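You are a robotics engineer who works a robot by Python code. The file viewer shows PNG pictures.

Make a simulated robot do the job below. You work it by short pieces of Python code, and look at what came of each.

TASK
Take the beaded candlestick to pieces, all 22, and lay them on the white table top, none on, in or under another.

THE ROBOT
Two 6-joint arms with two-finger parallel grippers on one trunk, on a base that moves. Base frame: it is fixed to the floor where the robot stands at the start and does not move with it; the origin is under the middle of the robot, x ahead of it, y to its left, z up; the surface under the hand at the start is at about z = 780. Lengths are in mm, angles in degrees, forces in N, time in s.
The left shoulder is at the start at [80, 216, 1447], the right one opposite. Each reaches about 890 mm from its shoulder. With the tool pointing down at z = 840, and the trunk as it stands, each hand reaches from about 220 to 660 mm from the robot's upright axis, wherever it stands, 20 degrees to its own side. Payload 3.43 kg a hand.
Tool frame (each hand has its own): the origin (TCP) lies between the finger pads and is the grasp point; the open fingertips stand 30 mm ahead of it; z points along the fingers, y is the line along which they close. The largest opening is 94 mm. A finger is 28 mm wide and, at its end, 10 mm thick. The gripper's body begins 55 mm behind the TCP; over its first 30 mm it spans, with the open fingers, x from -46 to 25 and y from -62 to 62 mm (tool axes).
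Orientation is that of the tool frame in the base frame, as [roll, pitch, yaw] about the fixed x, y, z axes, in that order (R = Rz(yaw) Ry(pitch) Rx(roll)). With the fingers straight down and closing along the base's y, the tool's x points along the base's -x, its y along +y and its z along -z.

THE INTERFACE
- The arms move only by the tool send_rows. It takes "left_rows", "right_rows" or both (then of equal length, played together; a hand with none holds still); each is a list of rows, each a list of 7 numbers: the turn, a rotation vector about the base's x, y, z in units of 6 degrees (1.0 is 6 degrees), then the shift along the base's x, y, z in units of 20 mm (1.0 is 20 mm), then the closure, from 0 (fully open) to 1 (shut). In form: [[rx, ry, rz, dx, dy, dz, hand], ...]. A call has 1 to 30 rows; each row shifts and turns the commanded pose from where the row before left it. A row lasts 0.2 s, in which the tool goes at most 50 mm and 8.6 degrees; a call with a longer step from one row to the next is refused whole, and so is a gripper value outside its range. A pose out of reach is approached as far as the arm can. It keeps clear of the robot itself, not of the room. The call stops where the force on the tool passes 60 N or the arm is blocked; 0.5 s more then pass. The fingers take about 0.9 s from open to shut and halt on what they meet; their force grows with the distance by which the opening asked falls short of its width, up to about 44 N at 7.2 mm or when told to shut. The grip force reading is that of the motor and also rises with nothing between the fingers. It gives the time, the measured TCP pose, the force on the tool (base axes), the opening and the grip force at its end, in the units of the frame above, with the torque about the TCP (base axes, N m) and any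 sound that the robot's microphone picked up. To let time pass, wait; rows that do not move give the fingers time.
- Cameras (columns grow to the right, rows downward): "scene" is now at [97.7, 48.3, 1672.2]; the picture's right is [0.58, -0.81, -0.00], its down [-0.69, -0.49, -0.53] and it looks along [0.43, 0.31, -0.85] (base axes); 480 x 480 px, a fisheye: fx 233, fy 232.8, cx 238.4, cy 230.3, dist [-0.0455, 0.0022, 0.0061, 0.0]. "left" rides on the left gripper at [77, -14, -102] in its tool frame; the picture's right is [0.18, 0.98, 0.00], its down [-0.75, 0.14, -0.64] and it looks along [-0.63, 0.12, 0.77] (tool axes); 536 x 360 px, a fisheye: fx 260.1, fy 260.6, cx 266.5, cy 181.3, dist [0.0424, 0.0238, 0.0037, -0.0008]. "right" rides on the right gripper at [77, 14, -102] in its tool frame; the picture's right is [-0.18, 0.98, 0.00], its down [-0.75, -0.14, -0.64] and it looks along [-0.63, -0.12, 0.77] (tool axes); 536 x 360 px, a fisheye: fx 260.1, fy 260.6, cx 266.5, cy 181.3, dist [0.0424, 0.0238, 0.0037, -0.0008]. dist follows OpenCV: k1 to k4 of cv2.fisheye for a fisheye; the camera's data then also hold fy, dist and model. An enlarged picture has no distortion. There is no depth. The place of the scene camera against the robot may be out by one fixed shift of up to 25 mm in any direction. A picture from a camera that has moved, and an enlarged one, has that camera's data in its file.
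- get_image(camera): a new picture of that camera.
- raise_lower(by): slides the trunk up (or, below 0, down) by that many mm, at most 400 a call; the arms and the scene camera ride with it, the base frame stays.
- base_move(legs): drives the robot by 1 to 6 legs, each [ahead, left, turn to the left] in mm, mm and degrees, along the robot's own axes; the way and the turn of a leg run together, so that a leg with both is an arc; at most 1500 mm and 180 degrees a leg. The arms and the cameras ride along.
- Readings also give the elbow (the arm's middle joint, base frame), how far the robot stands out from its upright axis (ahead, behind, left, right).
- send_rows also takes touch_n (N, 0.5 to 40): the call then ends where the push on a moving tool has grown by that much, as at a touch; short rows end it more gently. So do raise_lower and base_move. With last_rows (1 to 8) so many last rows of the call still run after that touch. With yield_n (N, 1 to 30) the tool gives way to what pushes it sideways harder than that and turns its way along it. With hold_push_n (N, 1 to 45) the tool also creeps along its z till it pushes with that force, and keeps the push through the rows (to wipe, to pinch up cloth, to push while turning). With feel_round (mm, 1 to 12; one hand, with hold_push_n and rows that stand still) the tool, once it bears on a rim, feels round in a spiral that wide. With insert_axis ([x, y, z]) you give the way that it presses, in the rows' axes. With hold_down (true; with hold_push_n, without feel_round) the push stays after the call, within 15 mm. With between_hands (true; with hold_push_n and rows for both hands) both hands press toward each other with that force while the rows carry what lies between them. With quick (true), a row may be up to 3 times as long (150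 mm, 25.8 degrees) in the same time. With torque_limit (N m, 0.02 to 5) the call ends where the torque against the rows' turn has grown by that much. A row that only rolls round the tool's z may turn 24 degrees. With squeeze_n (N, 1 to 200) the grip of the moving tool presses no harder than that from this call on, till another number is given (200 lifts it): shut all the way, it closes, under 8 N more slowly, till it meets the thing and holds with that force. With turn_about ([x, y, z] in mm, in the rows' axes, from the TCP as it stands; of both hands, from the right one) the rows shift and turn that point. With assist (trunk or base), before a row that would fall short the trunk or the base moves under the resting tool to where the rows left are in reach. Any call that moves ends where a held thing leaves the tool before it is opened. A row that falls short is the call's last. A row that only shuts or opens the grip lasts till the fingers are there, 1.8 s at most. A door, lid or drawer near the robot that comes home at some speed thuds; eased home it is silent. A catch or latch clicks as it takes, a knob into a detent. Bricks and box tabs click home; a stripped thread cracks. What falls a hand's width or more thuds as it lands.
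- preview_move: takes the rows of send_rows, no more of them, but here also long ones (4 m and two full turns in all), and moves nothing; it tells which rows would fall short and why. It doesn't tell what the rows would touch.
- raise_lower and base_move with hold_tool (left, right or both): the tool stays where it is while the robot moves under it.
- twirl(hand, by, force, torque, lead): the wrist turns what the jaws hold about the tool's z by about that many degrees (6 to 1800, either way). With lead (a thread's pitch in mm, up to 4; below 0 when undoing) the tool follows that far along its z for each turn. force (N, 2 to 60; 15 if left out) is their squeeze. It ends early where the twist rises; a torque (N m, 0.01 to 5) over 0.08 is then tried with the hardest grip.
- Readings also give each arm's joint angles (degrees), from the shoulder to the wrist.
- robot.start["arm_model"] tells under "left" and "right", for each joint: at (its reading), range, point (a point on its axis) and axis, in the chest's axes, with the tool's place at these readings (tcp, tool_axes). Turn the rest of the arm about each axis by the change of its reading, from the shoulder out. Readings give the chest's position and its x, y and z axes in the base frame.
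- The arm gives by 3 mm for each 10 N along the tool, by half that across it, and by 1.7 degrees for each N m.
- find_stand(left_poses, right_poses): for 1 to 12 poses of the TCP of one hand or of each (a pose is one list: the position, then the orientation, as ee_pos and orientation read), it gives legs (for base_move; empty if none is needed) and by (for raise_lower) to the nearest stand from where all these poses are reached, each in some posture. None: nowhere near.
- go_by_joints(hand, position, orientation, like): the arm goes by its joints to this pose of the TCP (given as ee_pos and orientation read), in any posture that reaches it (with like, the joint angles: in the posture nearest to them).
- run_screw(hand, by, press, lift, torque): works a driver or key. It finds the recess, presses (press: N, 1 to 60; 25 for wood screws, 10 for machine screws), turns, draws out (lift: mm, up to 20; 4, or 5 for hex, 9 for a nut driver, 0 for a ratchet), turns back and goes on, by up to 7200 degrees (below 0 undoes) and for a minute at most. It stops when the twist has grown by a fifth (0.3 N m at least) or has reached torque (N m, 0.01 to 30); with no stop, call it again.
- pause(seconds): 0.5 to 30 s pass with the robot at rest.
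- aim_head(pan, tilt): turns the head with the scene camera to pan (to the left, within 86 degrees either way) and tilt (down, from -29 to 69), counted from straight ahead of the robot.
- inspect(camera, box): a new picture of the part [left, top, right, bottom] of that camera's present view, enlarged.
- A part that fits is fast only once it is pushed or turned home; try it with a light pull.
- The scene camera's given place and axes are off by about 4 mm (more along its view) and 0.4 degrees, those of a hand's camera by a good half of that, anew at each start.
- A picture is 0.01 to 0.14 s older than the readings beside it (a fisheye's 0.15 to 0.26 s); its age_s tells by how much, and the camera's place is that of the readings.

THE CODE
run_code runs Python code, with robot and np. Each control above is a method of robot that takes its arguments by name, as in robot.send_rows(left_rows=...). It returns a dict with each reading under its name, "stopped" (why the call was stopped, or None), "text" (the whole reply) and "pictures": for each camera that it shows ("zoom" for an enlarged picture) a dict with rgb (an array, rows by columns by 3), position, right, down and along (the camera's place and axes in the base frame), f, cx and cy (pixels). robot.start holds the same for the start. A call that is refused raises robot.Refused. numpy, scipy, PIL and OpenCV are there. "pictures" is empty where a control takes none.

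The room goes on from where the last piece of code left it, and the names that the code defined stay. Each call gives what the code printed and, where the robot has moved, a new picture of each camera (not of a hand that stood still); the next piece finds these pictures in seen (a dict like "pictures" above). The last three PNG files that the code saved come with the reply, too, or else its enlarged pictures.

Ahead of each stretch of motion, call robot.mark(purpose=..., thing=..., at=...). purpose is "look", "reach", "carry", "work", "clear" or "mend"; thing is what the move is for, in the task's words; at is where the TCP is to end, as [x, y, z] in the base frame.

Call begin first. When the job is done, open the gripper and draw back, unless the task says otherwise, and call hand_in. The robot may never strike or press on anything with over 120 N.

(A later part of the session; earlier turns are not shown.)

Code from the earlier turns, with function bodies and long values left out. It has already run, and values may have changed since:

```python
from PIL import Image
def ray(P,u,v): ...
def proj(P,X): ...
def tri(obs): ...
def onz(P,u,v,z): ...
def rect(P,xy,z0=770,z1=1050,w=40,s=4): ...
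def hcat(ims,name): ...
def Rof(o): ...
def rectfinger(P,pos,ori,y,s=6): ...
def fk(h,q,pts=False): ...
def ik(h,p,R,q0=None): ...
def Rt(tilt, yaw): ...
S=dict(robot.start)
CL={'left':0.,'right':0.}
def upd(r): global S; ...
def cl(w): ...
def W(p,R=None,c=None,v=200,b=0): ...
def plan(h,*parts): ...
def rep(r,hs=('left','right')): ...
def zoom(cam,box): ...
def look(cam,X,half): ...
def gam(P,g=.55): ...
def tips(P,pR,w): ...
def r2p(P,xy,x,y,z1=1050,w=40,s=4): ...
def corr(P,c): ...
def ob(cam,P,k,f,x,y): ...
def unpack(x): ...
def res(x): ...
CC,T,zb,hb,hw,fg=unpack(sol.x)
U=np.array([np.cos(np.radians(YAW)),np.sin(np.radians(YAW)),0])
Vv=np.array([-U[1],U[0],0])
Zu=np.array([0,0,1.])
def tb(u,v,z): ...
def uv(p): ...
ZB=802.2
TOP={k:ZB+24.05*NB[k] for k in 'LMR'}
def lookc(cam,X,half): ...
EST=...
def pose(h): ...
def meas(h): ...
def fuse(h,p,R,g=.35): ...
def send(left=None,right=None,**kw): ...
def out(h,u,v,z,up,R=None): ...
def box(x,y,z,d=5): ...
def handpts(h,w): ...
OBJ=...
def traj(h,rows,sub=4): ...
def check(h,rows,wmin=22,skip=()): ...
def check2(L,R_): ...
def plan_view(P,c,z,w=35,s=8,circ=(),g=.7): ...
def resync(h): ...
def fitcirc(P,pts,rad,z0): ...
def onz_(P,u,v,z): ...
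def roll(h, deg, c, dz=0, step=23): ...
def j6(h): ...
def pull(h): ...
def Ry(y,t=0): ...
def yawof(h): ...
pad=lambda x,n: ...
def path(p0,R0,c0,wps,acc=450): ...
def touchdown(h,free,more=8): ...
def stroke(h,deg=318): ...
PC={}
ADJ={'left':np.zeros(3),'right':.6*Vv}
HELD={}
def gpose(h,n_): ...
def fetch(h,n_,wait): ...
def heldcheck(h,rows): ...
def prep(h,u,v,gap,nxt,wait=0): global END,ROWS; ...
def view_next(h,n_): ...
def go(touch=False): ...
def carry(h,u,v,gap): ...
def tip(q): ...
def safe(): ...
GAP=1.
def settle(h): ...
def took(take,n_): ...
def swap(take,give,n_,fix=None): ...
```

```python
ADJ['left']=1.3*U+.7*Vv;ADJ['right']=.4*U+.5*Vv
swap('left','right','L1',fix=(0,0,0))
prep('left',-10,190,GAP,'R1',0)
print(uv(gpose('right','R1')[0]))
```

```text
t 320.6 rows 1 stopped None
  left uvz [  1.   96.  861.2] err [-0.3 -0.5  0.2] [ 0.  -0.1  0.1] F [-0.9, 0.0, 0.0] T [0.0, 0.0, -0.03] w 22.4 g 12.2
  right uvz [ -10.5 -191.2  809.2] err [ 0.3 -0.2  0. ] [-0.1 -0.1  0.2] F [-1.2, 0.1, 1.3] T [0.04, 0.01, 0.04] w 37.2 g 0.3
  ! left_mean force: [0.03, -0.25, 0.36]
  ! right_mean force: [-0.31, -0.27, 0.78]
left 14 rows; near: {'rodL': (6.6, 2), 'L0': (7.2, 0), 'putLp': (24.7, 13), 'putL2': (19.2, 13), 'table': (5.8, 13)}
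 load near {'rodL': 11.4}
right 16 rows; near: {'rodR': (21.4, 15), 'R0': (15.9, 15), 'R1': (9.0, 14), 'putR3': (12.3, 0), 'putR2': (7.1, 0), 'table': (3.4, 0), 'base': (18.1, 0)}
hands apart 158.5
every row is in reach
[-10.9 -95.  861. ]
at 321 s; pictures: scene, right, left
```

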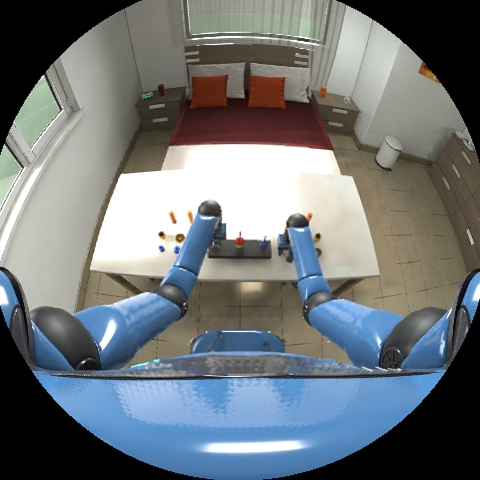

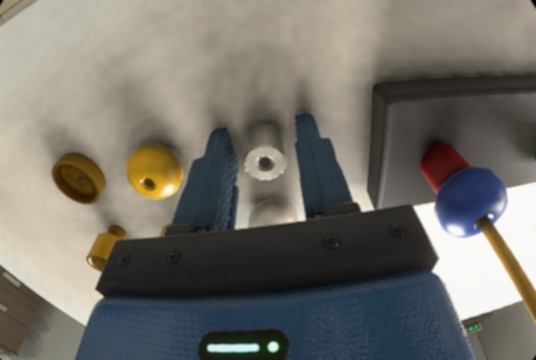

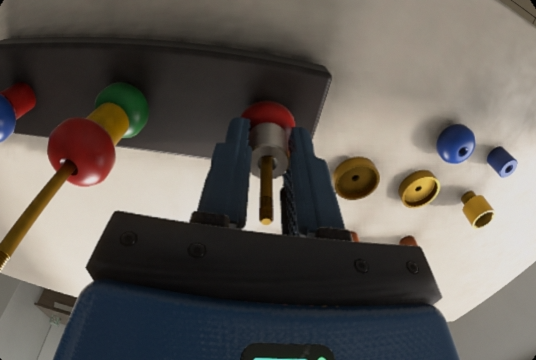

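```python
go(True)
q=PC['R1'];P=lookc('scene',[*T['R'],850],18);Image.fromarray(P['rgb']).save('b.png');print(uv(meas('right')[0]))
```

```text
t 324.3 rows 16 stopped None
  left uvz [ -7.6 189.3 813.1] err [ 1.5 -1.  -1. ] [ 0.  -0.1  0.1] F [0.7, 0.2, -0.2] T [0.02, 0.01, 0.02] w 22.4 g 12.2
  right uvz [-11.3 -93.5 863.5] err [-0.9  1.2  2.5] [ 0.3 -0.1 -0.4] F [0.4, 0.4, 0.0] T [-0.01, -0.01, 0.02] w 55.3 g 0.1
t 325.8 rows 7 stopped stopped in row 5 (left hand): the force on the tool changed by as much as was asked; the commanded pose now lies on the row's line, as far along as the tool got
  left uvz [ -8.6 190.4 810.3] err [-0.3  0.1  4.7] [-0.   0.   0.1] F [-0.8, -0.1, 0.6] T [0.01, -0.03, 0.01] w 22.4 g 12.0
bottom at [ -9.9 189.7 775.5]
[-11.2 -93.6 863.3]
at 326 s; pictures: scene, right, left, a.png, b.png
```

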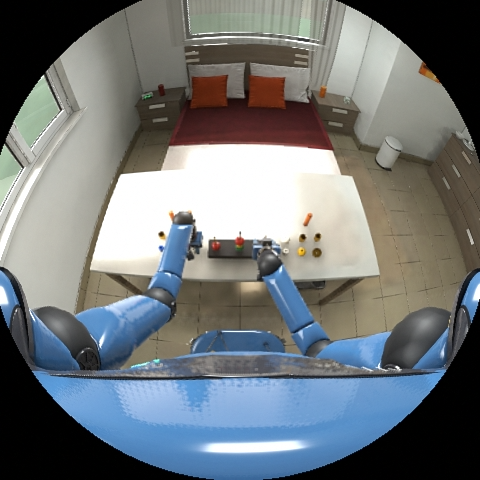

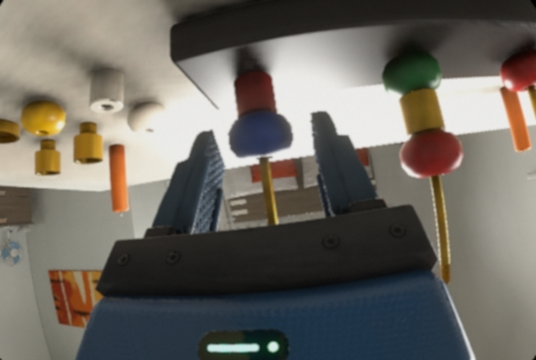

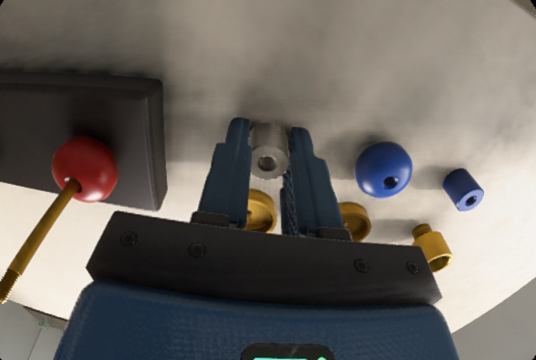

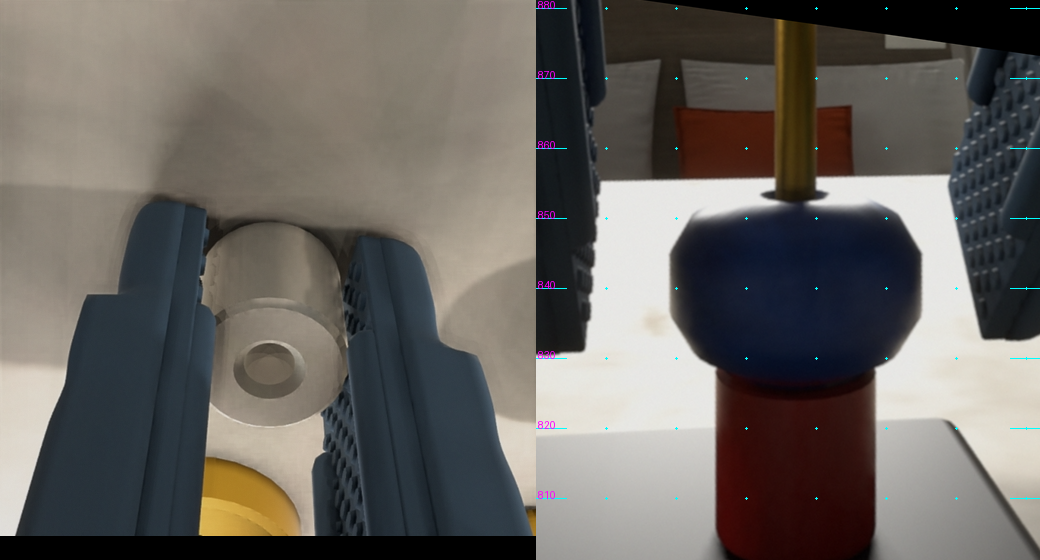

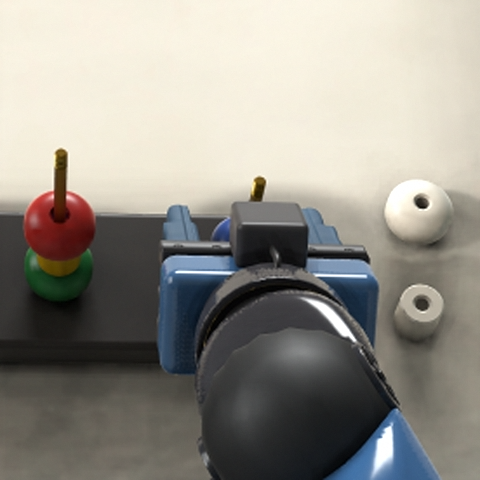

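```python
swap('right','left','R1',fix=(0,-1.3,-.5))
HELD['right']['off'][2]=-34.2
prep('right',-70,-335,GAP+1,'M2',1)
P=lookc('right',[*T['R'],840],70);rect(P,T['R'],800,880,s=7).save('a.png')
```

```text
t 327.9 rows 2 stopped None
  left uvz [-10.2 190.4 811.4] err [-1.5 -0.5  1.1] [-0. -0.  0.] F [-0.3, -0.4, -0.5] T [-0.02, -0.02, 0.0] w 37.3 g 0.0
  right uvz [-11.8 -93.8 861.6] err [-1.1  1.  -0.8] [ 0.1  0.  -0.2] F [-0.2, 0.0, 0.2] T [0.01, 0.0, 0.02] w 35.3 g 11.3
right 18 rows; near: {'rodR': (12.9, 3), 'R0': (9.0, 0), 'table': (5.0, 17)}
 load near {'putRp': 19.7}
left 19 rows; near: {'rodM': (20.9, 18), 'M1': (15.8, 18), 'M2': (8.8, 17), 'putL2': (11.3, 0), 'putL1': (6.5, 0), 'table': (2.4, 0), 'base': (17.2, 0)}
hands apart 154.1
every row is in reach
at 328 s; pictures: scene, right, left, a.png
```

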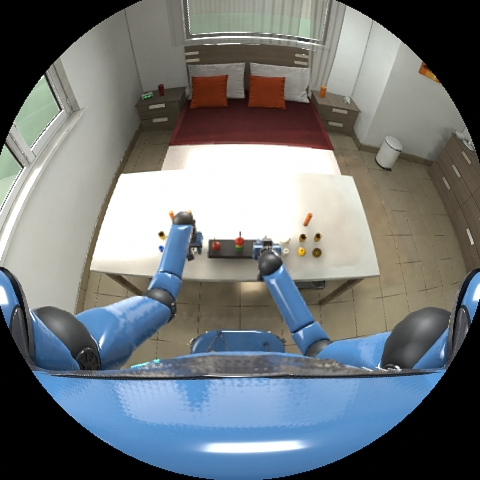

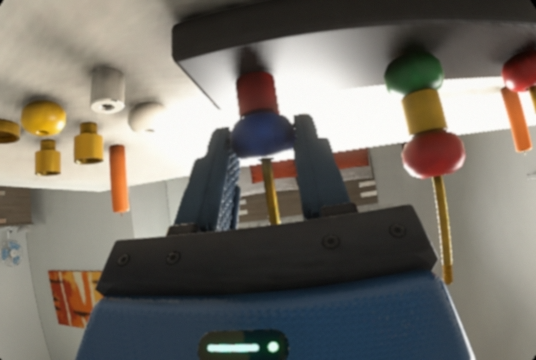

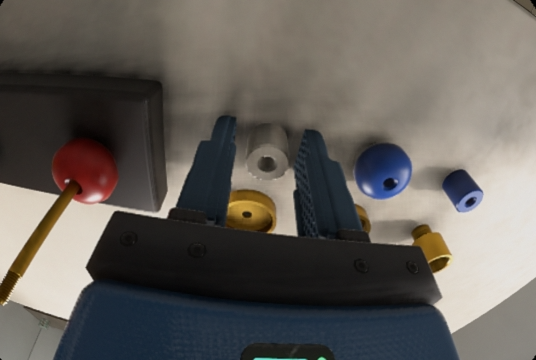

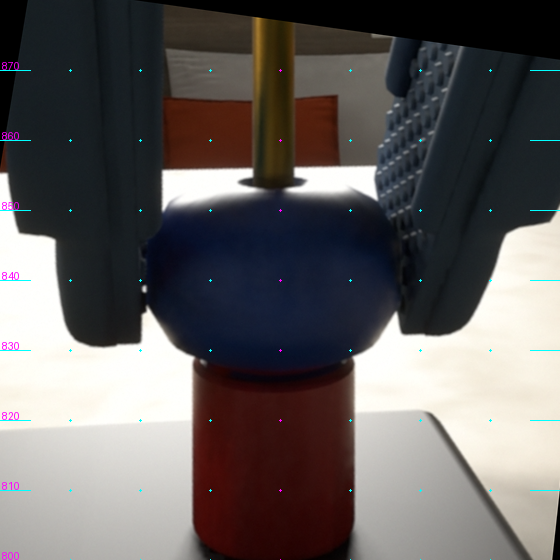

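```python
go(True);print(uv(meas('left')[0]),uv(gpose('left','M2')[0]))
```

```text
t 332.1 rows 19 stopped None
  left uvz [ -8.4  -0.4 884.5] err [ 1.9 -0.5 -0.5] [-0.1  0.1 -0.1] F [-0.3, -0.1, -0.4] T [0.01, 0.01, -0.03] w 54.4 g 0.0
  right uvz [ -81.9 -335.9  814.3] err [ 0.1 -1.8 -0.2] [ 0.1 -0.3 -0.2] F [0.4, 0.2, -0.7] T [-0.02, -0.01, 0.0] w 35.3 g 11.3
t 333.6 rows 7 stopped stopped in row 5 (right hand): the force on the tool changed by as much as was asked; the commanded pose now lies on the row's line, as far along as the tool got
  right uvz [ -79.7 -333.8  811.5] err [1.5 1.5 5.3] [ 0.2 -0.1  0. ] F [0.8, -0.5, 1.0] T [-0.01, 0.0, 0.04] w 35.3 g 11.1
bottom at [ -68.3 -334.7  777.3]
[ -9.4   0.5 885.8] [-10.    0.7 885. ]
at 334 s; pictures: scene, right, left, a.png
```

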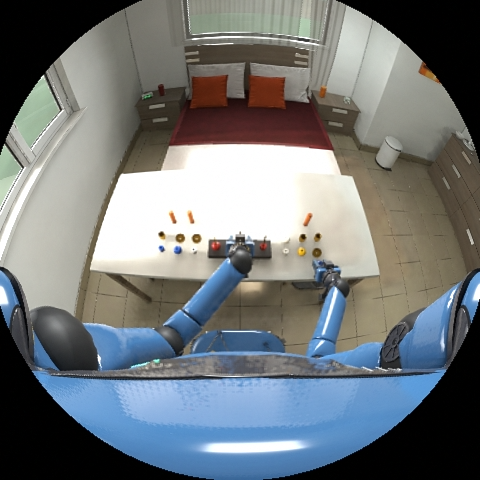

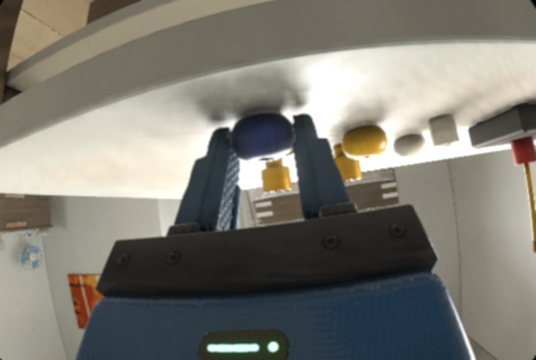

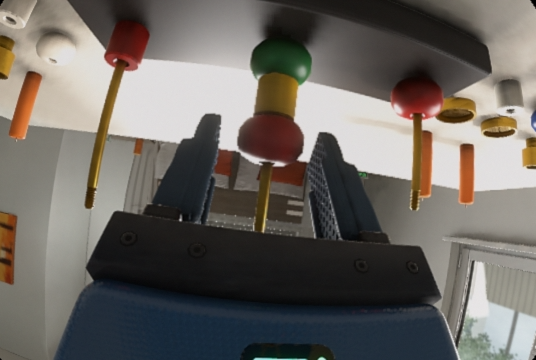

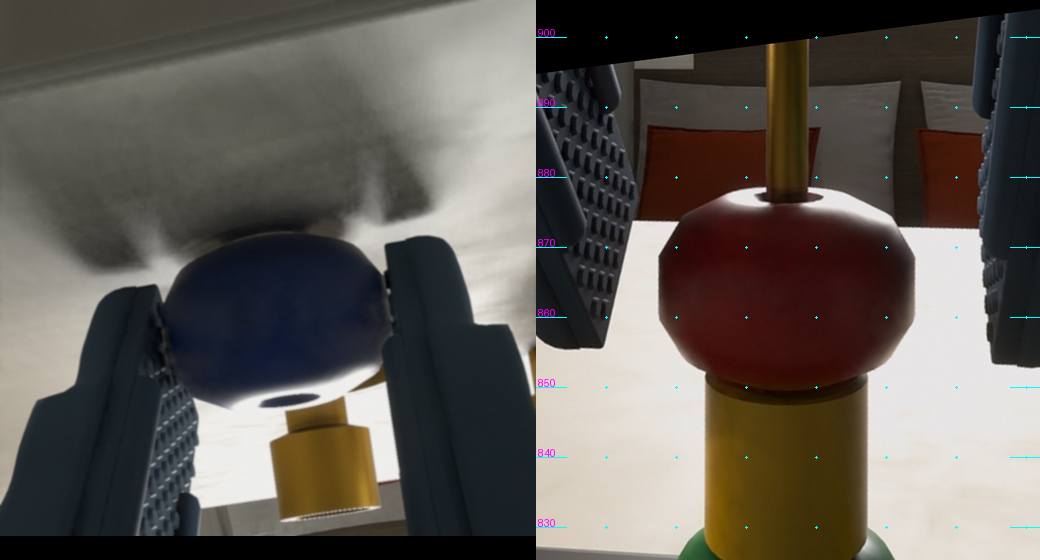

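```python
for n_ in ('M2','M1','M0','L0','R0'): PC[n_]['z']+=2.2
def tip(q): return 4. if q['r']<12 else 3.
ZT=779.
swap('left','right','M2',fix=(0,1,1.4))
HELD['left']['off'][2]=-34.1
prep('left',-70,335,1,'R0',3)
P=lookc('left',[*T['M'],864],70);rect(P,T['M'],825,905,s=7).save('a.png')
```

```text
t 335.5 rows 2 stopped None
  left uvz [ -8.7  -0.4 887.6] err [ 1.3 -1.5  0.6] [-0.1  0.3 -0.1] F [0.0, 0.4, -1.5] T [0.02, -0.01, -0.02] w 35.3 g 9.7
  right uvz [ -79.5 -333.9  811.2] err [ 0.2  0.  -0.3] [-0.2  0.  -0. ] F [0.0, -0.3, 0.2] T [0.02, -0.01, 0.0] w 50.4 g 0.1
left 20 rows; near: {'rodM': (13.0, 3), 'M1': (10.0, 0), 'table': (4.0, 19)}
 load near {'rodM': 14.4}
right 16 rows; near: {'rodR': (14.3, 15), 'R0': (9.0, 14), 'putR1': (6.3, 4), 'table': (1.2, 0), 'base': (6.2, 15)}
hands apart 143.6
every row is in reach
at 336 s; pictures: scene, right, left, a.png
```

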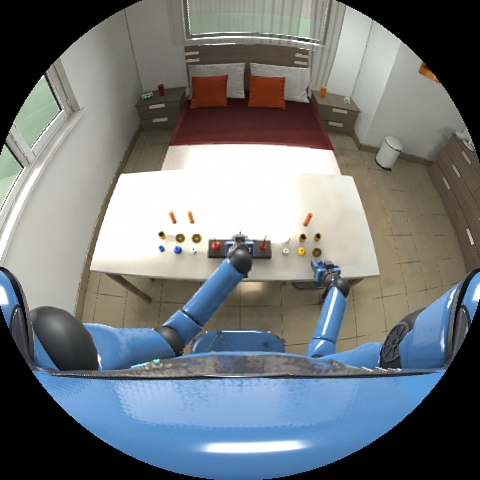

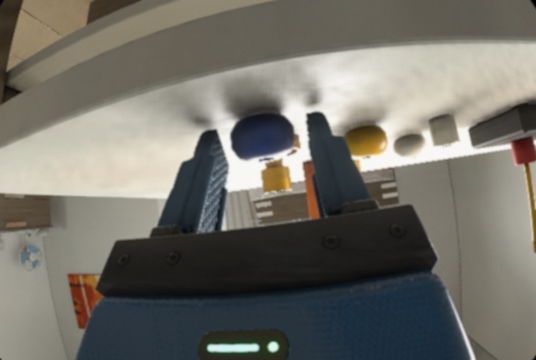

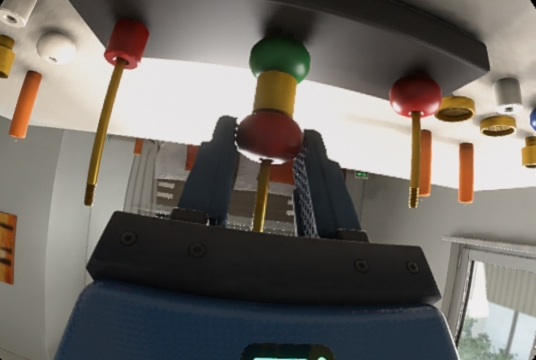

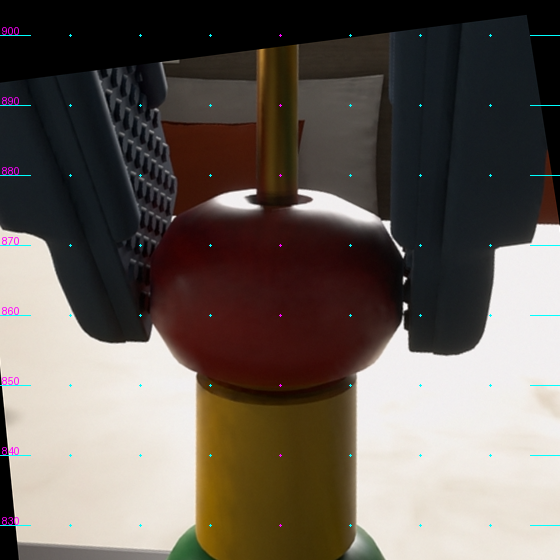

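```python
go(True);print(uv(meas('right')[0]),uv(gpose('right','R0')[0]))
```

```text
t 340.1 rows 20 stopped None
  left uvz [-79.3 336.3 813.3] err [-0.3  0.4 -0.8] [-0. -0. -0.] F [0.4, 0.1, -0.5] T [0.04, -0.02, -0.03] w 35.3 g 9.4
  right uvz [-12.8 -96.5 839.2] err [-1.3 -2.1 -0.3] [ 0.3 -0.1 -0.1] F [-1.2, 0.5, -1.0] T [-0.02, -0.02, 0.01] w 44.7 g 0.1
t 341.1 rows 7 stopped stopped in row 3 (left hand): the force on the tool changed by as much as was asked; the commanded pose now lies on the row's line, as far along as the tool got
  left uvz [-79.4 336.6 813.3] err [-0.4  0.6  7.7] [-0.1 -0.1  0. ] F [0.6, 0.4, 0.8] T [0.04, -0.02, 0.0] w 35.3 g 9.3
bottom at [-70.2 335.8 779.2]
[-12.9 -96.2 840.2] [-10.9 -95.  839.5]
at 341 s; pictures: scene, right, left, a.png
```

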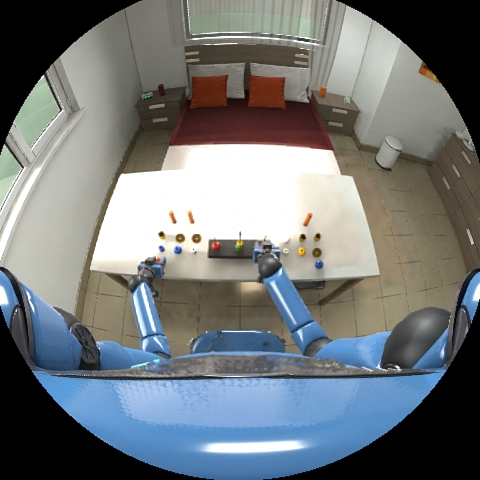

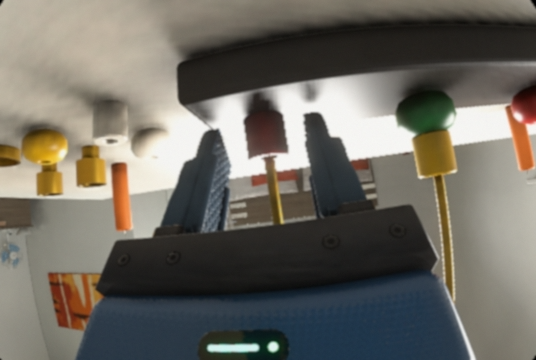

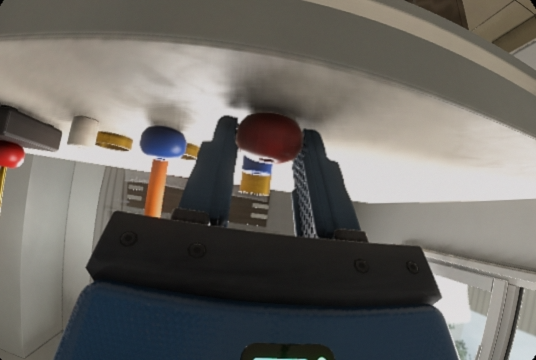

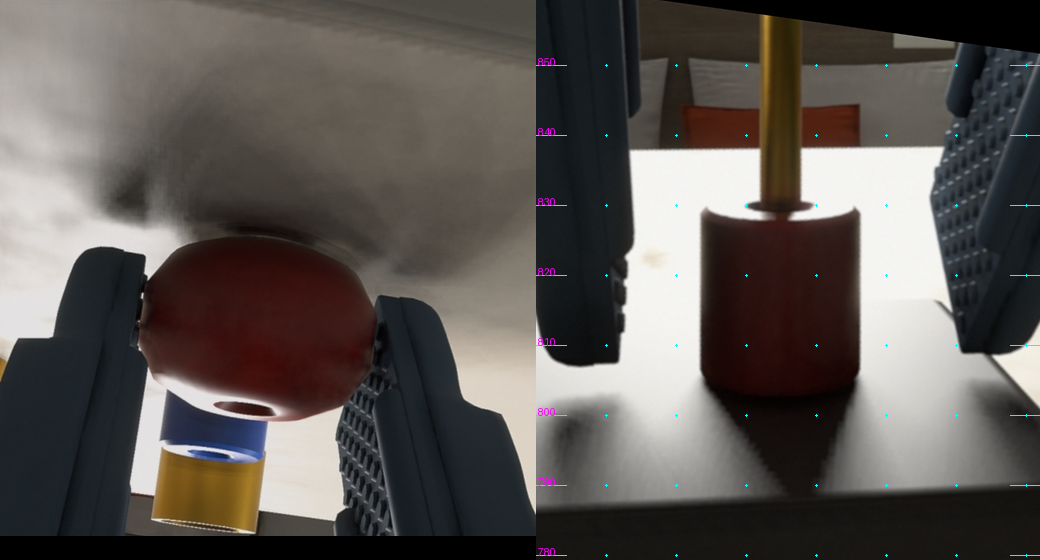

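```python
swap('right','left','R0',fix=(1.5,1.6,.5))
HELD['right']['off'][2]=-34.2
prep('right',-70,-262,1.5,'L0',0);go(True);print(uv(meas('left')[0]),uv(gpose('left','L0')[0]))
```

```text
t 343.1 rows 2 stopped None
  left uvz [-78.5 338.2 812.6] err [ 0.3  1.8 -0.7] [ 0.  -0.  -0.1] F [0.1, 1.0, -0.5] T [0.04, -0.01, 0.0] w 50.0 g 0.1
  right uvz [ -9.2 -94.7 838.8] err [ 1.9  0.5 -1.7] [ 0.2 -0.1 -0.1] F [-0.2, 0.3, 0.6] T [-0.05, -0.03, -0.01] w 22.4 g 12.4
right 18 rows; near: {'rodR': (6.3, 4), 'putR3': (23.0, 17), 'putR1': (23.3, 17), 'table': (4.6, 17), 'base': (9.0, 0)}
 load near {'rodR': 18.0}
left 13 rows; near: {'rodL': (22.0, 12), 'L0': (8.8, 12), 'putM2': (5.9, 1), 'table': (5.3, 0), 'base': (5.2, 12)}
hands apart 94.7
every row is in reach
t 347.1 rows 18 stopped None
  left uvz [ -9.5  95.  842. ] err [ 0.9 -0.9  3.5] [ 0.1  0.2 -0.3] F [-0.1, 0.0, 0.9] T [0.0, 0.0, 0.02] w 55.6 g 0.0
  right uvz [ -80.3 -261.3  816.5] err [ 0.2 -0.2  1.8] [ 0.1 -0.1 -0. ] F [0.1, -0.6, -0.7] T [-0.03, -0.01, 0.02] w 22.4 g 12.2
t 348.4 rows 7 stopped stopped in row 4 (right hand): the force on the tool changed by as much as was asked; the commanded pose now lies on the row's line, as far along as the tool got
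  right uvz [ -80.8 -261.4  813.3] err [-0.3 -0.3  6.2] [ 0.   0.1 -0. ] F [-0.1, -0.1, 1.1] T [0.01, -0.02, 0.01] w 22.4 g 12.4
bottom at [ -70.4 -262.3  779.1]
[ -9.3  95.  841.8] [-10.   96.2 838.5]
at 348 s; pictures: scene, right, left, a.png
```

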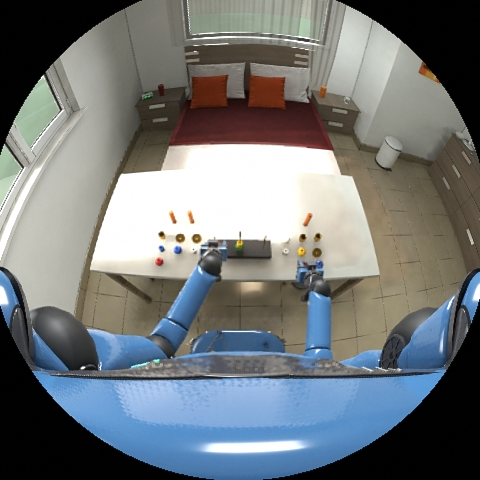

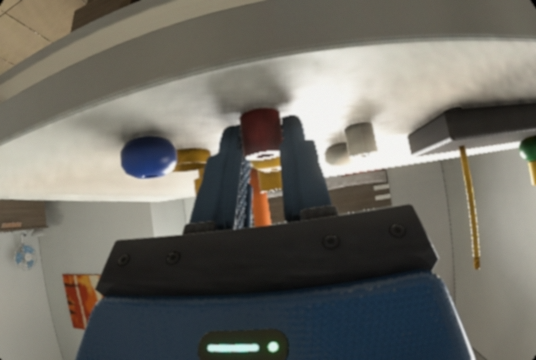

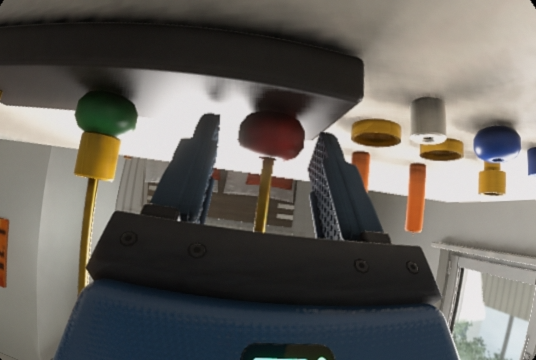

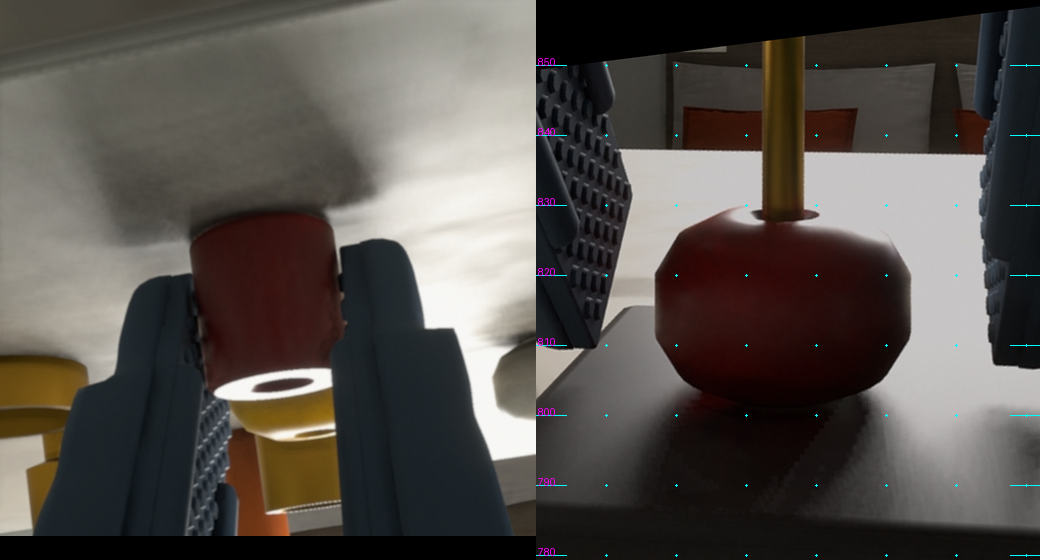

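```python
swap('left','right','L0',fix=(0,1.3,-1))
HELD['left']['off'][2]=-34.3
prep('left',-70,262,1.5,'M1',4);go(True);print(uv(meas('right')[0]),uv(gpose('right','M1')[0]))
```

```text
t 350.5 rows 2 stopped None
  left uvz [ -9.9  94.4 839.8] err [ 0.2 -2.1 -0.5] [ 0.   0.  -0.1] F [-1.2, -1.2, 1.1] T [0.0, -0.04, 0.01] w 35.1 g 11.1
  right uvz [ -81.  -261.4  813.1] err [-0.1 -0.1 -0.2] [-0.  0.  0.] F [-0.8, -0.1, 0.3] T [0.01, 0.01, 0.03] w 37.3 g 0.1
left 16 rows; near: {'rodL': (13.4, 3), 'putL2': (23.3, 15), 'putM2': (16.4, 15), 'table': (4.6, 15), 'base': (9.3, 0)}
 load near {'rodL': 15.0}
right 18 rows; near: {'rodM': (14.3, 17), 'M0': (6.7, 17), 'M1': (9.0, 16), 'putR1': (16.1, 3), 'putR0': (6.2, 5), 'table': (3.0, 0)}
hands apart 137.8
every row is in reach
t 354.6 rows 18 stopped None
  left uvz [-79.9 261.3 813. ] err [ 0.  -1.1 -1.8] [-0.   0.1  0. ] F [0.1, -0.6, -0.5] T [0.02, 0.01, 0.03] w 35.1 g 11.2
  right uvz [-11.8   1.7 862.4] err [-1.2  0.8 -1.2] [ 0.1  0.  -0.1] F [0.2, -0.3, 0.6] T [0.0, -0.03, -0.02] w 42.3 g 0.0
t 355.6 rows 7 stopped stopped in row 2 (left hand): the force on the tool changed by as much as was asked; the commanded pose now lies on the row's line, as far along as the tool got
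  left uvz [-79.9 261.4 812.7] err [ 0.  -0.6  6.7] [-0.   0.1  0. ] F [-0.5, -0.2, 0.6] T [0.0, 0.01, 0.02] w 35.1 g 11.0
bottom at [-70.3 261.1 778.4]
[-11.9   1.7 862.5] [-10.9   0.5 863.6]
at 356 s; pictures: scene, right, left, a.png
```

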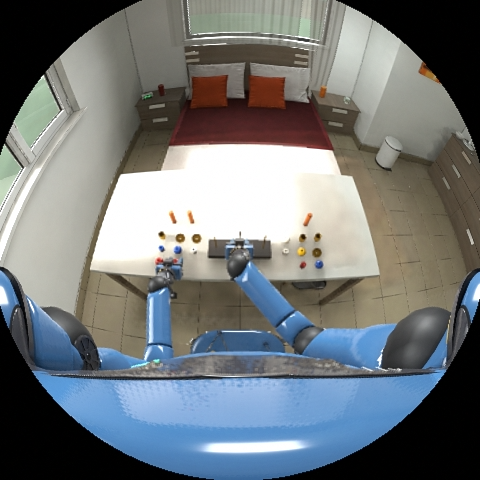

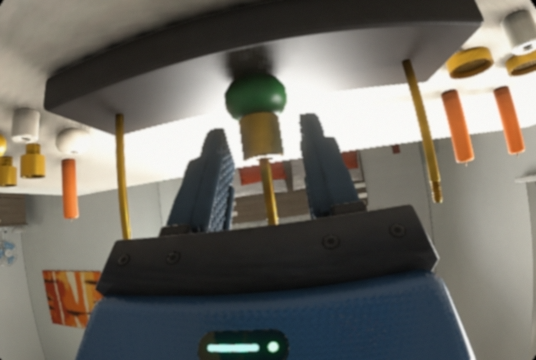

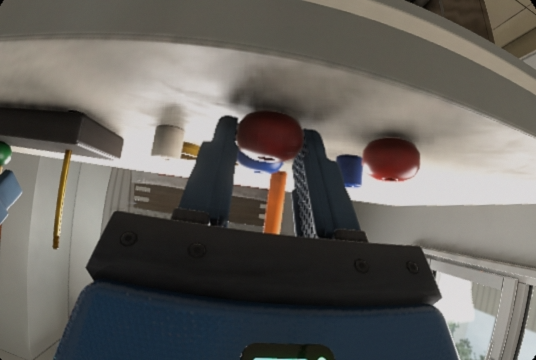

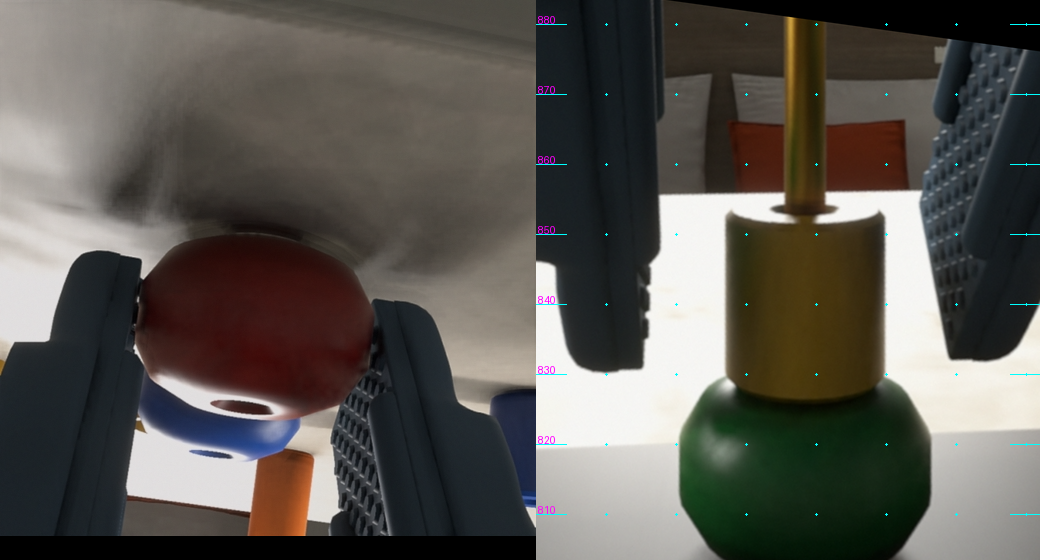

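```python
swap('right','left','M1',fix=(1,-.8,1.5))
HELD['right']['off'][2]=-34.7
OBJ['rodM']=(np.r_[T['M'],0],3,ZB,TOP['M']+21)
prep('right',-70,-192,1.5,'M0',7)
```

```text
t 357.6 rows 2 stopped None
  left uvz [-79.8 261.3 812.5] err [ 0.1  0.  -0.2] [-0.   0.1 -0.1] F [-0.8, 0.6, -0.4] T [0.02, 0.05, -0.01] w 50.1 g 0.0
  right uvz [-11.9   0.8 863.7] err [-1.1 -0.4 -0.5] [ 0.   0.  -0.1] F [0.0, -1.1, 0.7] T [-0.04, -0.01, 0.02] w 22.4 g 11.1
right 20 rows; near: {'rodM': (6.5, 4), 'M0': (9.1, 0), 'table': (5.1, 19)}
 load near {'rodM': 14.4}
left 21 rows; near: {'rodM': (13.4, 20), 'M0': (8.8, 19), 'putM2': (10.0, 6), 'putL0': (6.8, 0), 'table': (2.4, 0), 'base': (5.2, 20)}
hands apart 68.0
every row is in reach
at 358 s; pictures: scene, right, left
```

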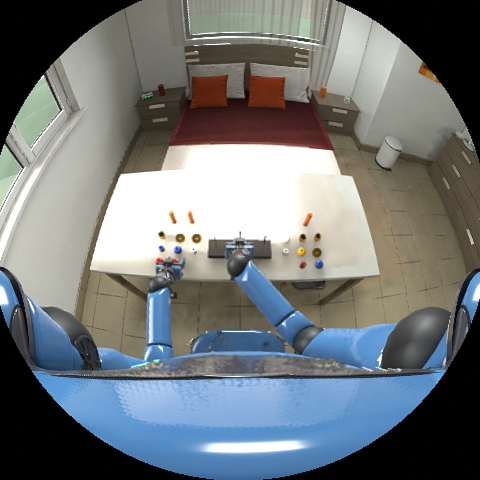

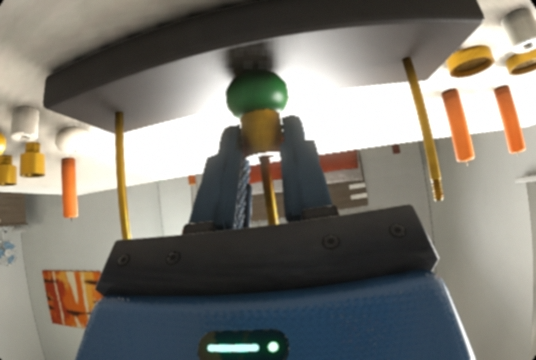

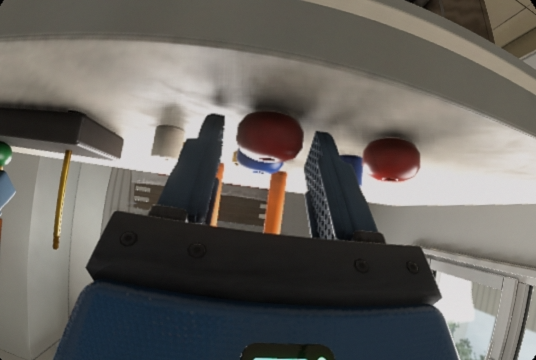

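```python
go(True);print(uv(meas('left')[0]),uv(gpose('left','M0')[0]))
```

```text
t 362.2 rows 21 stopped None
  left uvz [ -8.8   1.8 840. ] err [0.7 1.4 1.5] [-0.   0.4 -0.2] F [0.5, 0.0, -0.2] T [0.01, -0.01, -0.03] w 55.6 g 0.0
  right uvz [ -81.6 -191.5  816.3] err [-0.3 -0.4  1.1] [ 0.1  0.  -0. ] F [0.0, -0.8, -0.6] T [0.01, 0.01, 0.01] w 22.4 g 11.2
t 363.4 rows 7 stopped stopped in row 4 (right hand): the force on the tool changed by as much as was asked; the commanded pose now lies on the row's line, as far along as the tool got
  right uvz [ -80.8 -192.6  814.9] err [ 0.9 -1.   7.5] [-0.  -0.  -0.1] F [0.3, -0.9, 0.5] T [-0.03, -0.02, -0.02] w 22.4 g 11.2
bottom at [ -69.6 -193.4  780.2]
[ -9.3   1.9 840.3] [-10.    0.7 838.5]
at 363 s; pictures: scene, right, left, a.png
```

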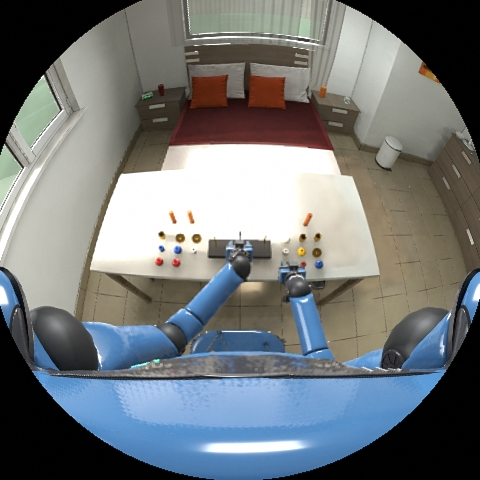

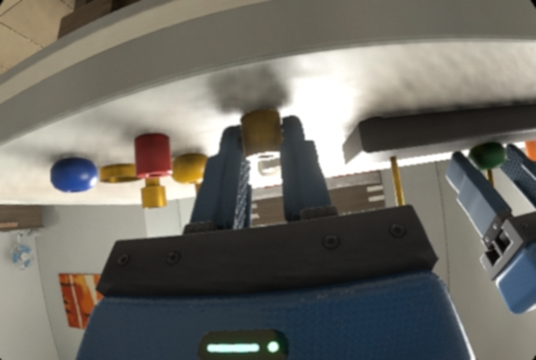

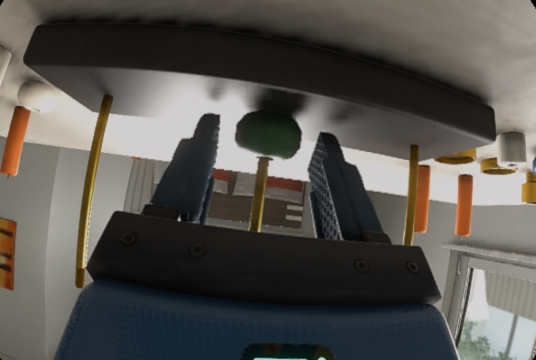

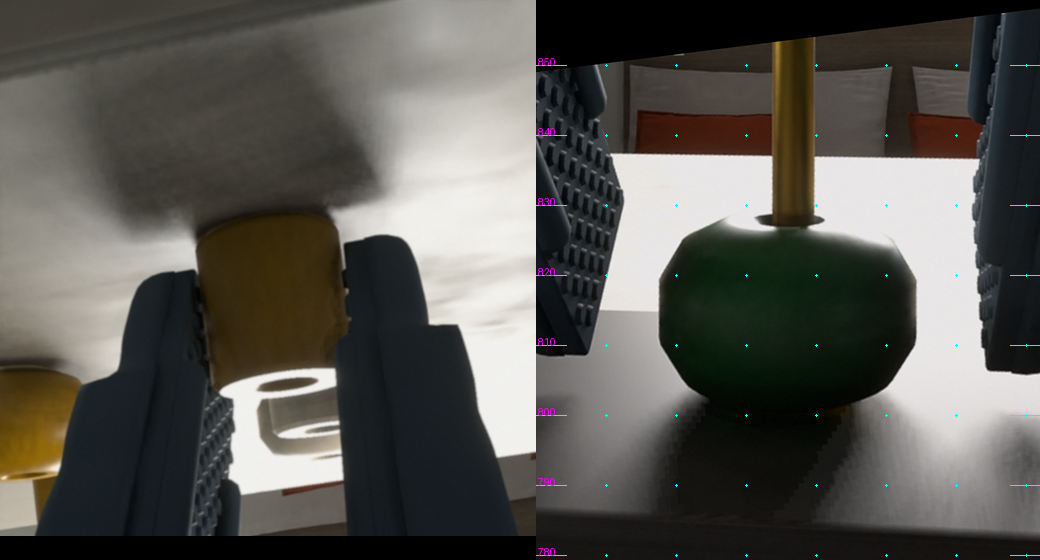

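```python
swap('left','right','M0',fix=(0,0,0))
HELD['left']['off'][2]=-34.6
prep('left',-70,192,1.5,None)
p,_=pose('right');ROWS['right']=plan('right',[W(p+65*Zu,v=150,b=28),W(tb(-135,-235,935),c=0,v=160)]);check('right',ROWS['right']);check2(ROWS['left'],ROWS['right'])
go(True)
```

```text
t 365.4 rows 1 stopped None
  left uvz [ -9.7   0.8 839.9] err [-0.  -1.  -0.1] [-0.   0.2 -0.2] F [0.2, -2.0, 0.7] T [-0.02, 0.01, -0.02] w 35.4 g 11.6
  right uvz [ -80.8 -193.   814.6] err [ 0.1 -0.3 -0.3] [ 0. -0. -0.] F [0.2, -0.2, 0.0] T [-0.03, -0.01, 0.03] w 37.4 g 0.0
  ! left_mean force: [-0.04, -0.43, 0.01]
  ! right_mean force: [0.03, -0.01, 0.17]
left 21 rows; near: {'rodM': (12.4, 6), 'putL0': (11.3, 20), 'table': (4.9, 20), 'base': (9.1, 0)}
 load near {'rodM': 10.5}
every row is in reach
right 7 rows; near: {'putR0': (19.2, 0), 'putM1': (6.6, 1), 'table': (6.9, 0)}
hands apart 70.4
t 370.1 rows 21 stopped None
  left uvz [-81.5 194.6 815.1] err [-2.3  0.4  0. ] [-0.  -0.1 -0.1] F [-0.8, -0.5, -0.1] T [0.0, -0.03, 0.02] w 35.4 g 11.5
  right uvz [-134.9 -234.1  934.4] err [-0.3  0.9 -0.6] [0.3 0.1 0.3] F [0.3, 0.0, 0.5] T [0.0, 0.01, 0.01] w 93.8 g 0.1
t 371.1 rows 7 stopped stopped in row 3 (left hand): the force on the tool changed by as much as was asked; the commanded pose now lies on the row's line, as far along as the tool got
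  left uvz [-79.4 193.5 813.9] err [ 0.9 -0.   7. ] [ 0.1  0.3 -0. ] F [-0.8, 0.7, 0.1] T [0.0, -0.03, 0.01] w 35.4 g 11.9
bottom at [-69.9 192.1 779.3]
at 371 s; pictures: scene, right, left, a.png
```

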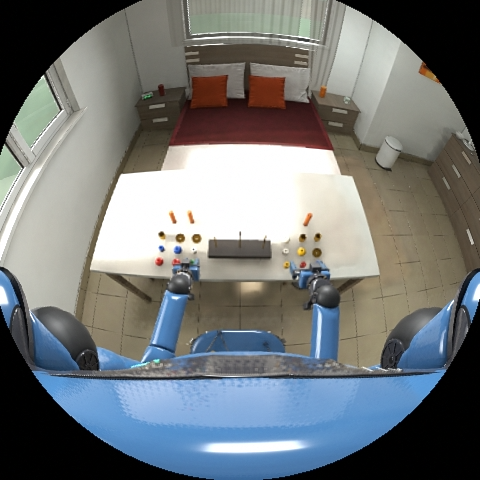

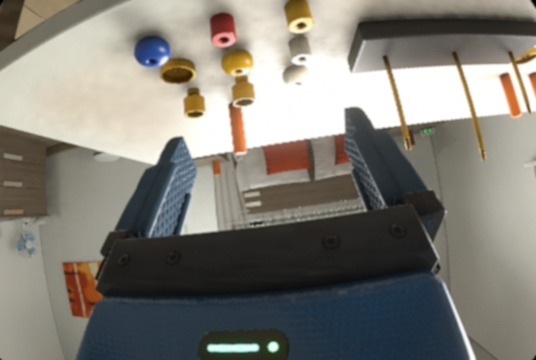

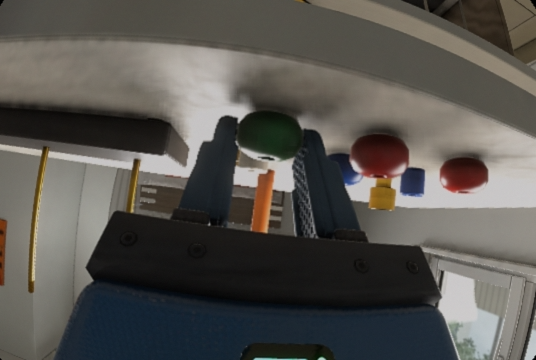

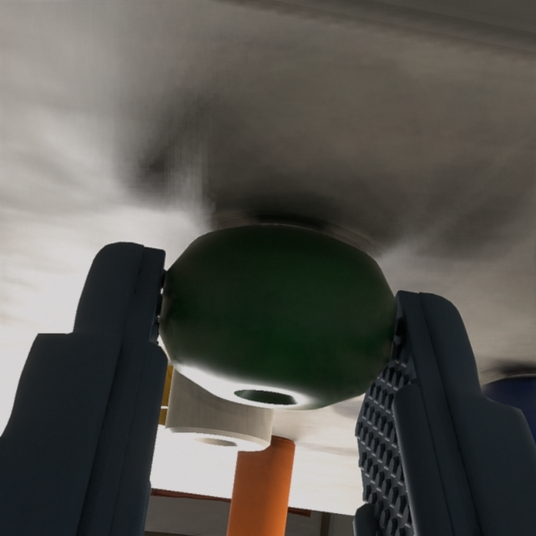

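```python
p,_=pose('left')
robot.mark(purpose='clear',thing='green round bead',at=tb(-135,235,935).tolist())
L=plan('left',('grip',cl(50),1),[W(p+65*Zu,v=150,b=28),W(tb(-135,235,935),c=0,v=160)]);check('left',L)
r=send(left=L)
a=zoom('scene',[145,190,235,280]);b=zoom('scene',[250,190,340,280]);hcat([Image.fromarray(a['rgb']),Image.fromarray(b['rgb'])],'a.png')
a=lookc('left',tb(0,265,790),115);b=lookc('right',tb(0,-265,790),115)
hcat([Image.fromarray(a['rgb'][::-1,::-1]),Image.fromarray(b['rgb'][::-1,::-1])],'b.png')
c=lookc('scene',tb(0,0,850),36);d=lookc('right',tb(0,-60,830),70);hcat([Image.fromarray(c['rgb']),Image.fromarray(d['rgb'][::-1,::-1])],'c.png')
```

```text
left 8 rows; near: {'putL0': (5.3, 0), 'putM0': (0.0, 0), 'table': (3.6, 0)}
t 373.4 rows 8 stopped None
  left uvz [-133.3  235.5  934.6] err [ 1.4  1.1 -0.4] [-0.2 -0.4 -0.1] F [0.2, -0.1, 0.3] T [-0.02, -0.01, 0.0] w 93.9 g 0.1
at 373 s; pictures: scene, left, a.png, b.png, c.png
```

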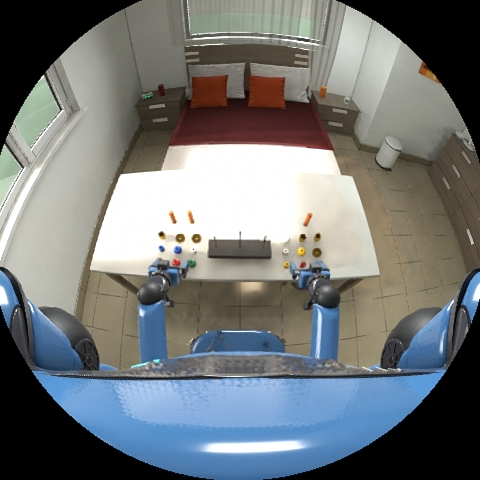

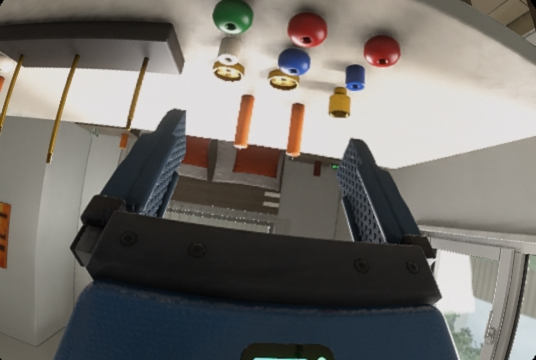

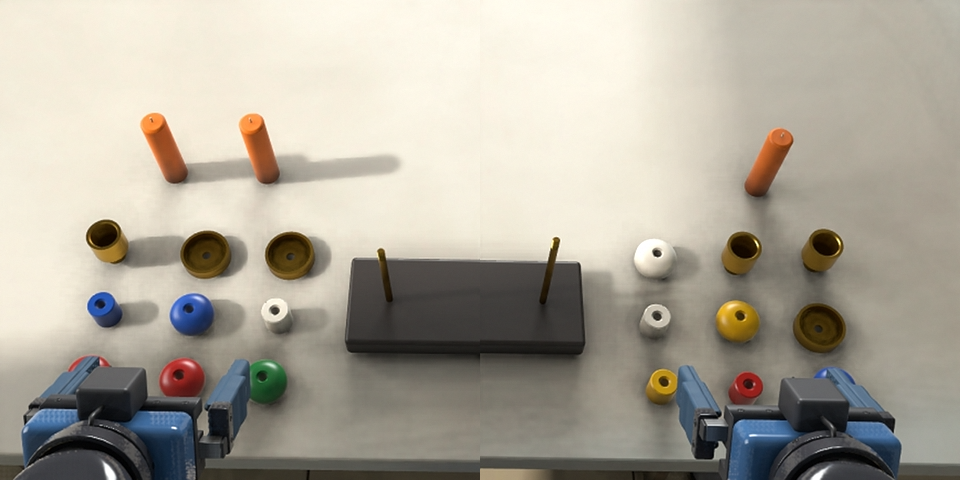

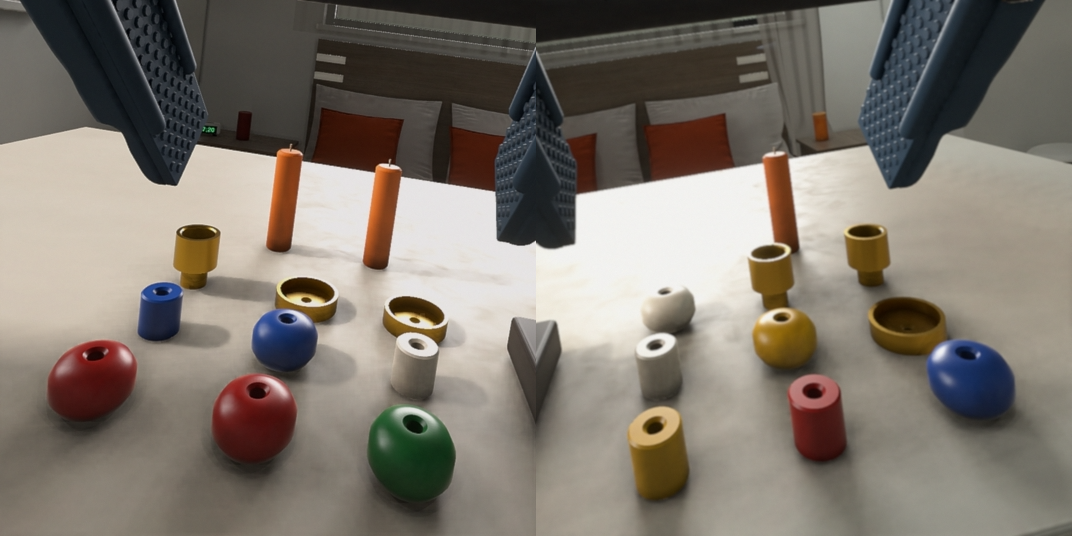

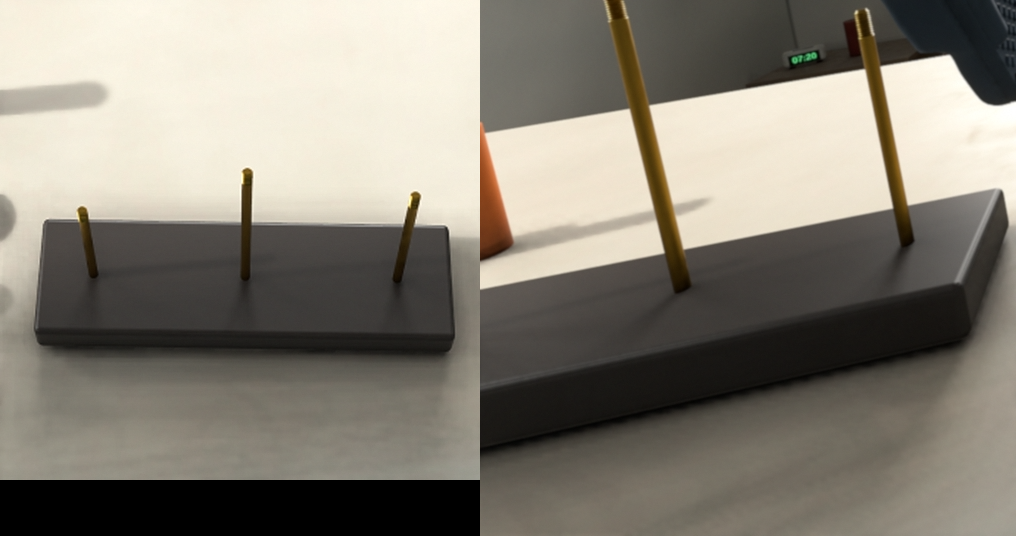

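Request:
hand_in()

```text
Handed in.
```

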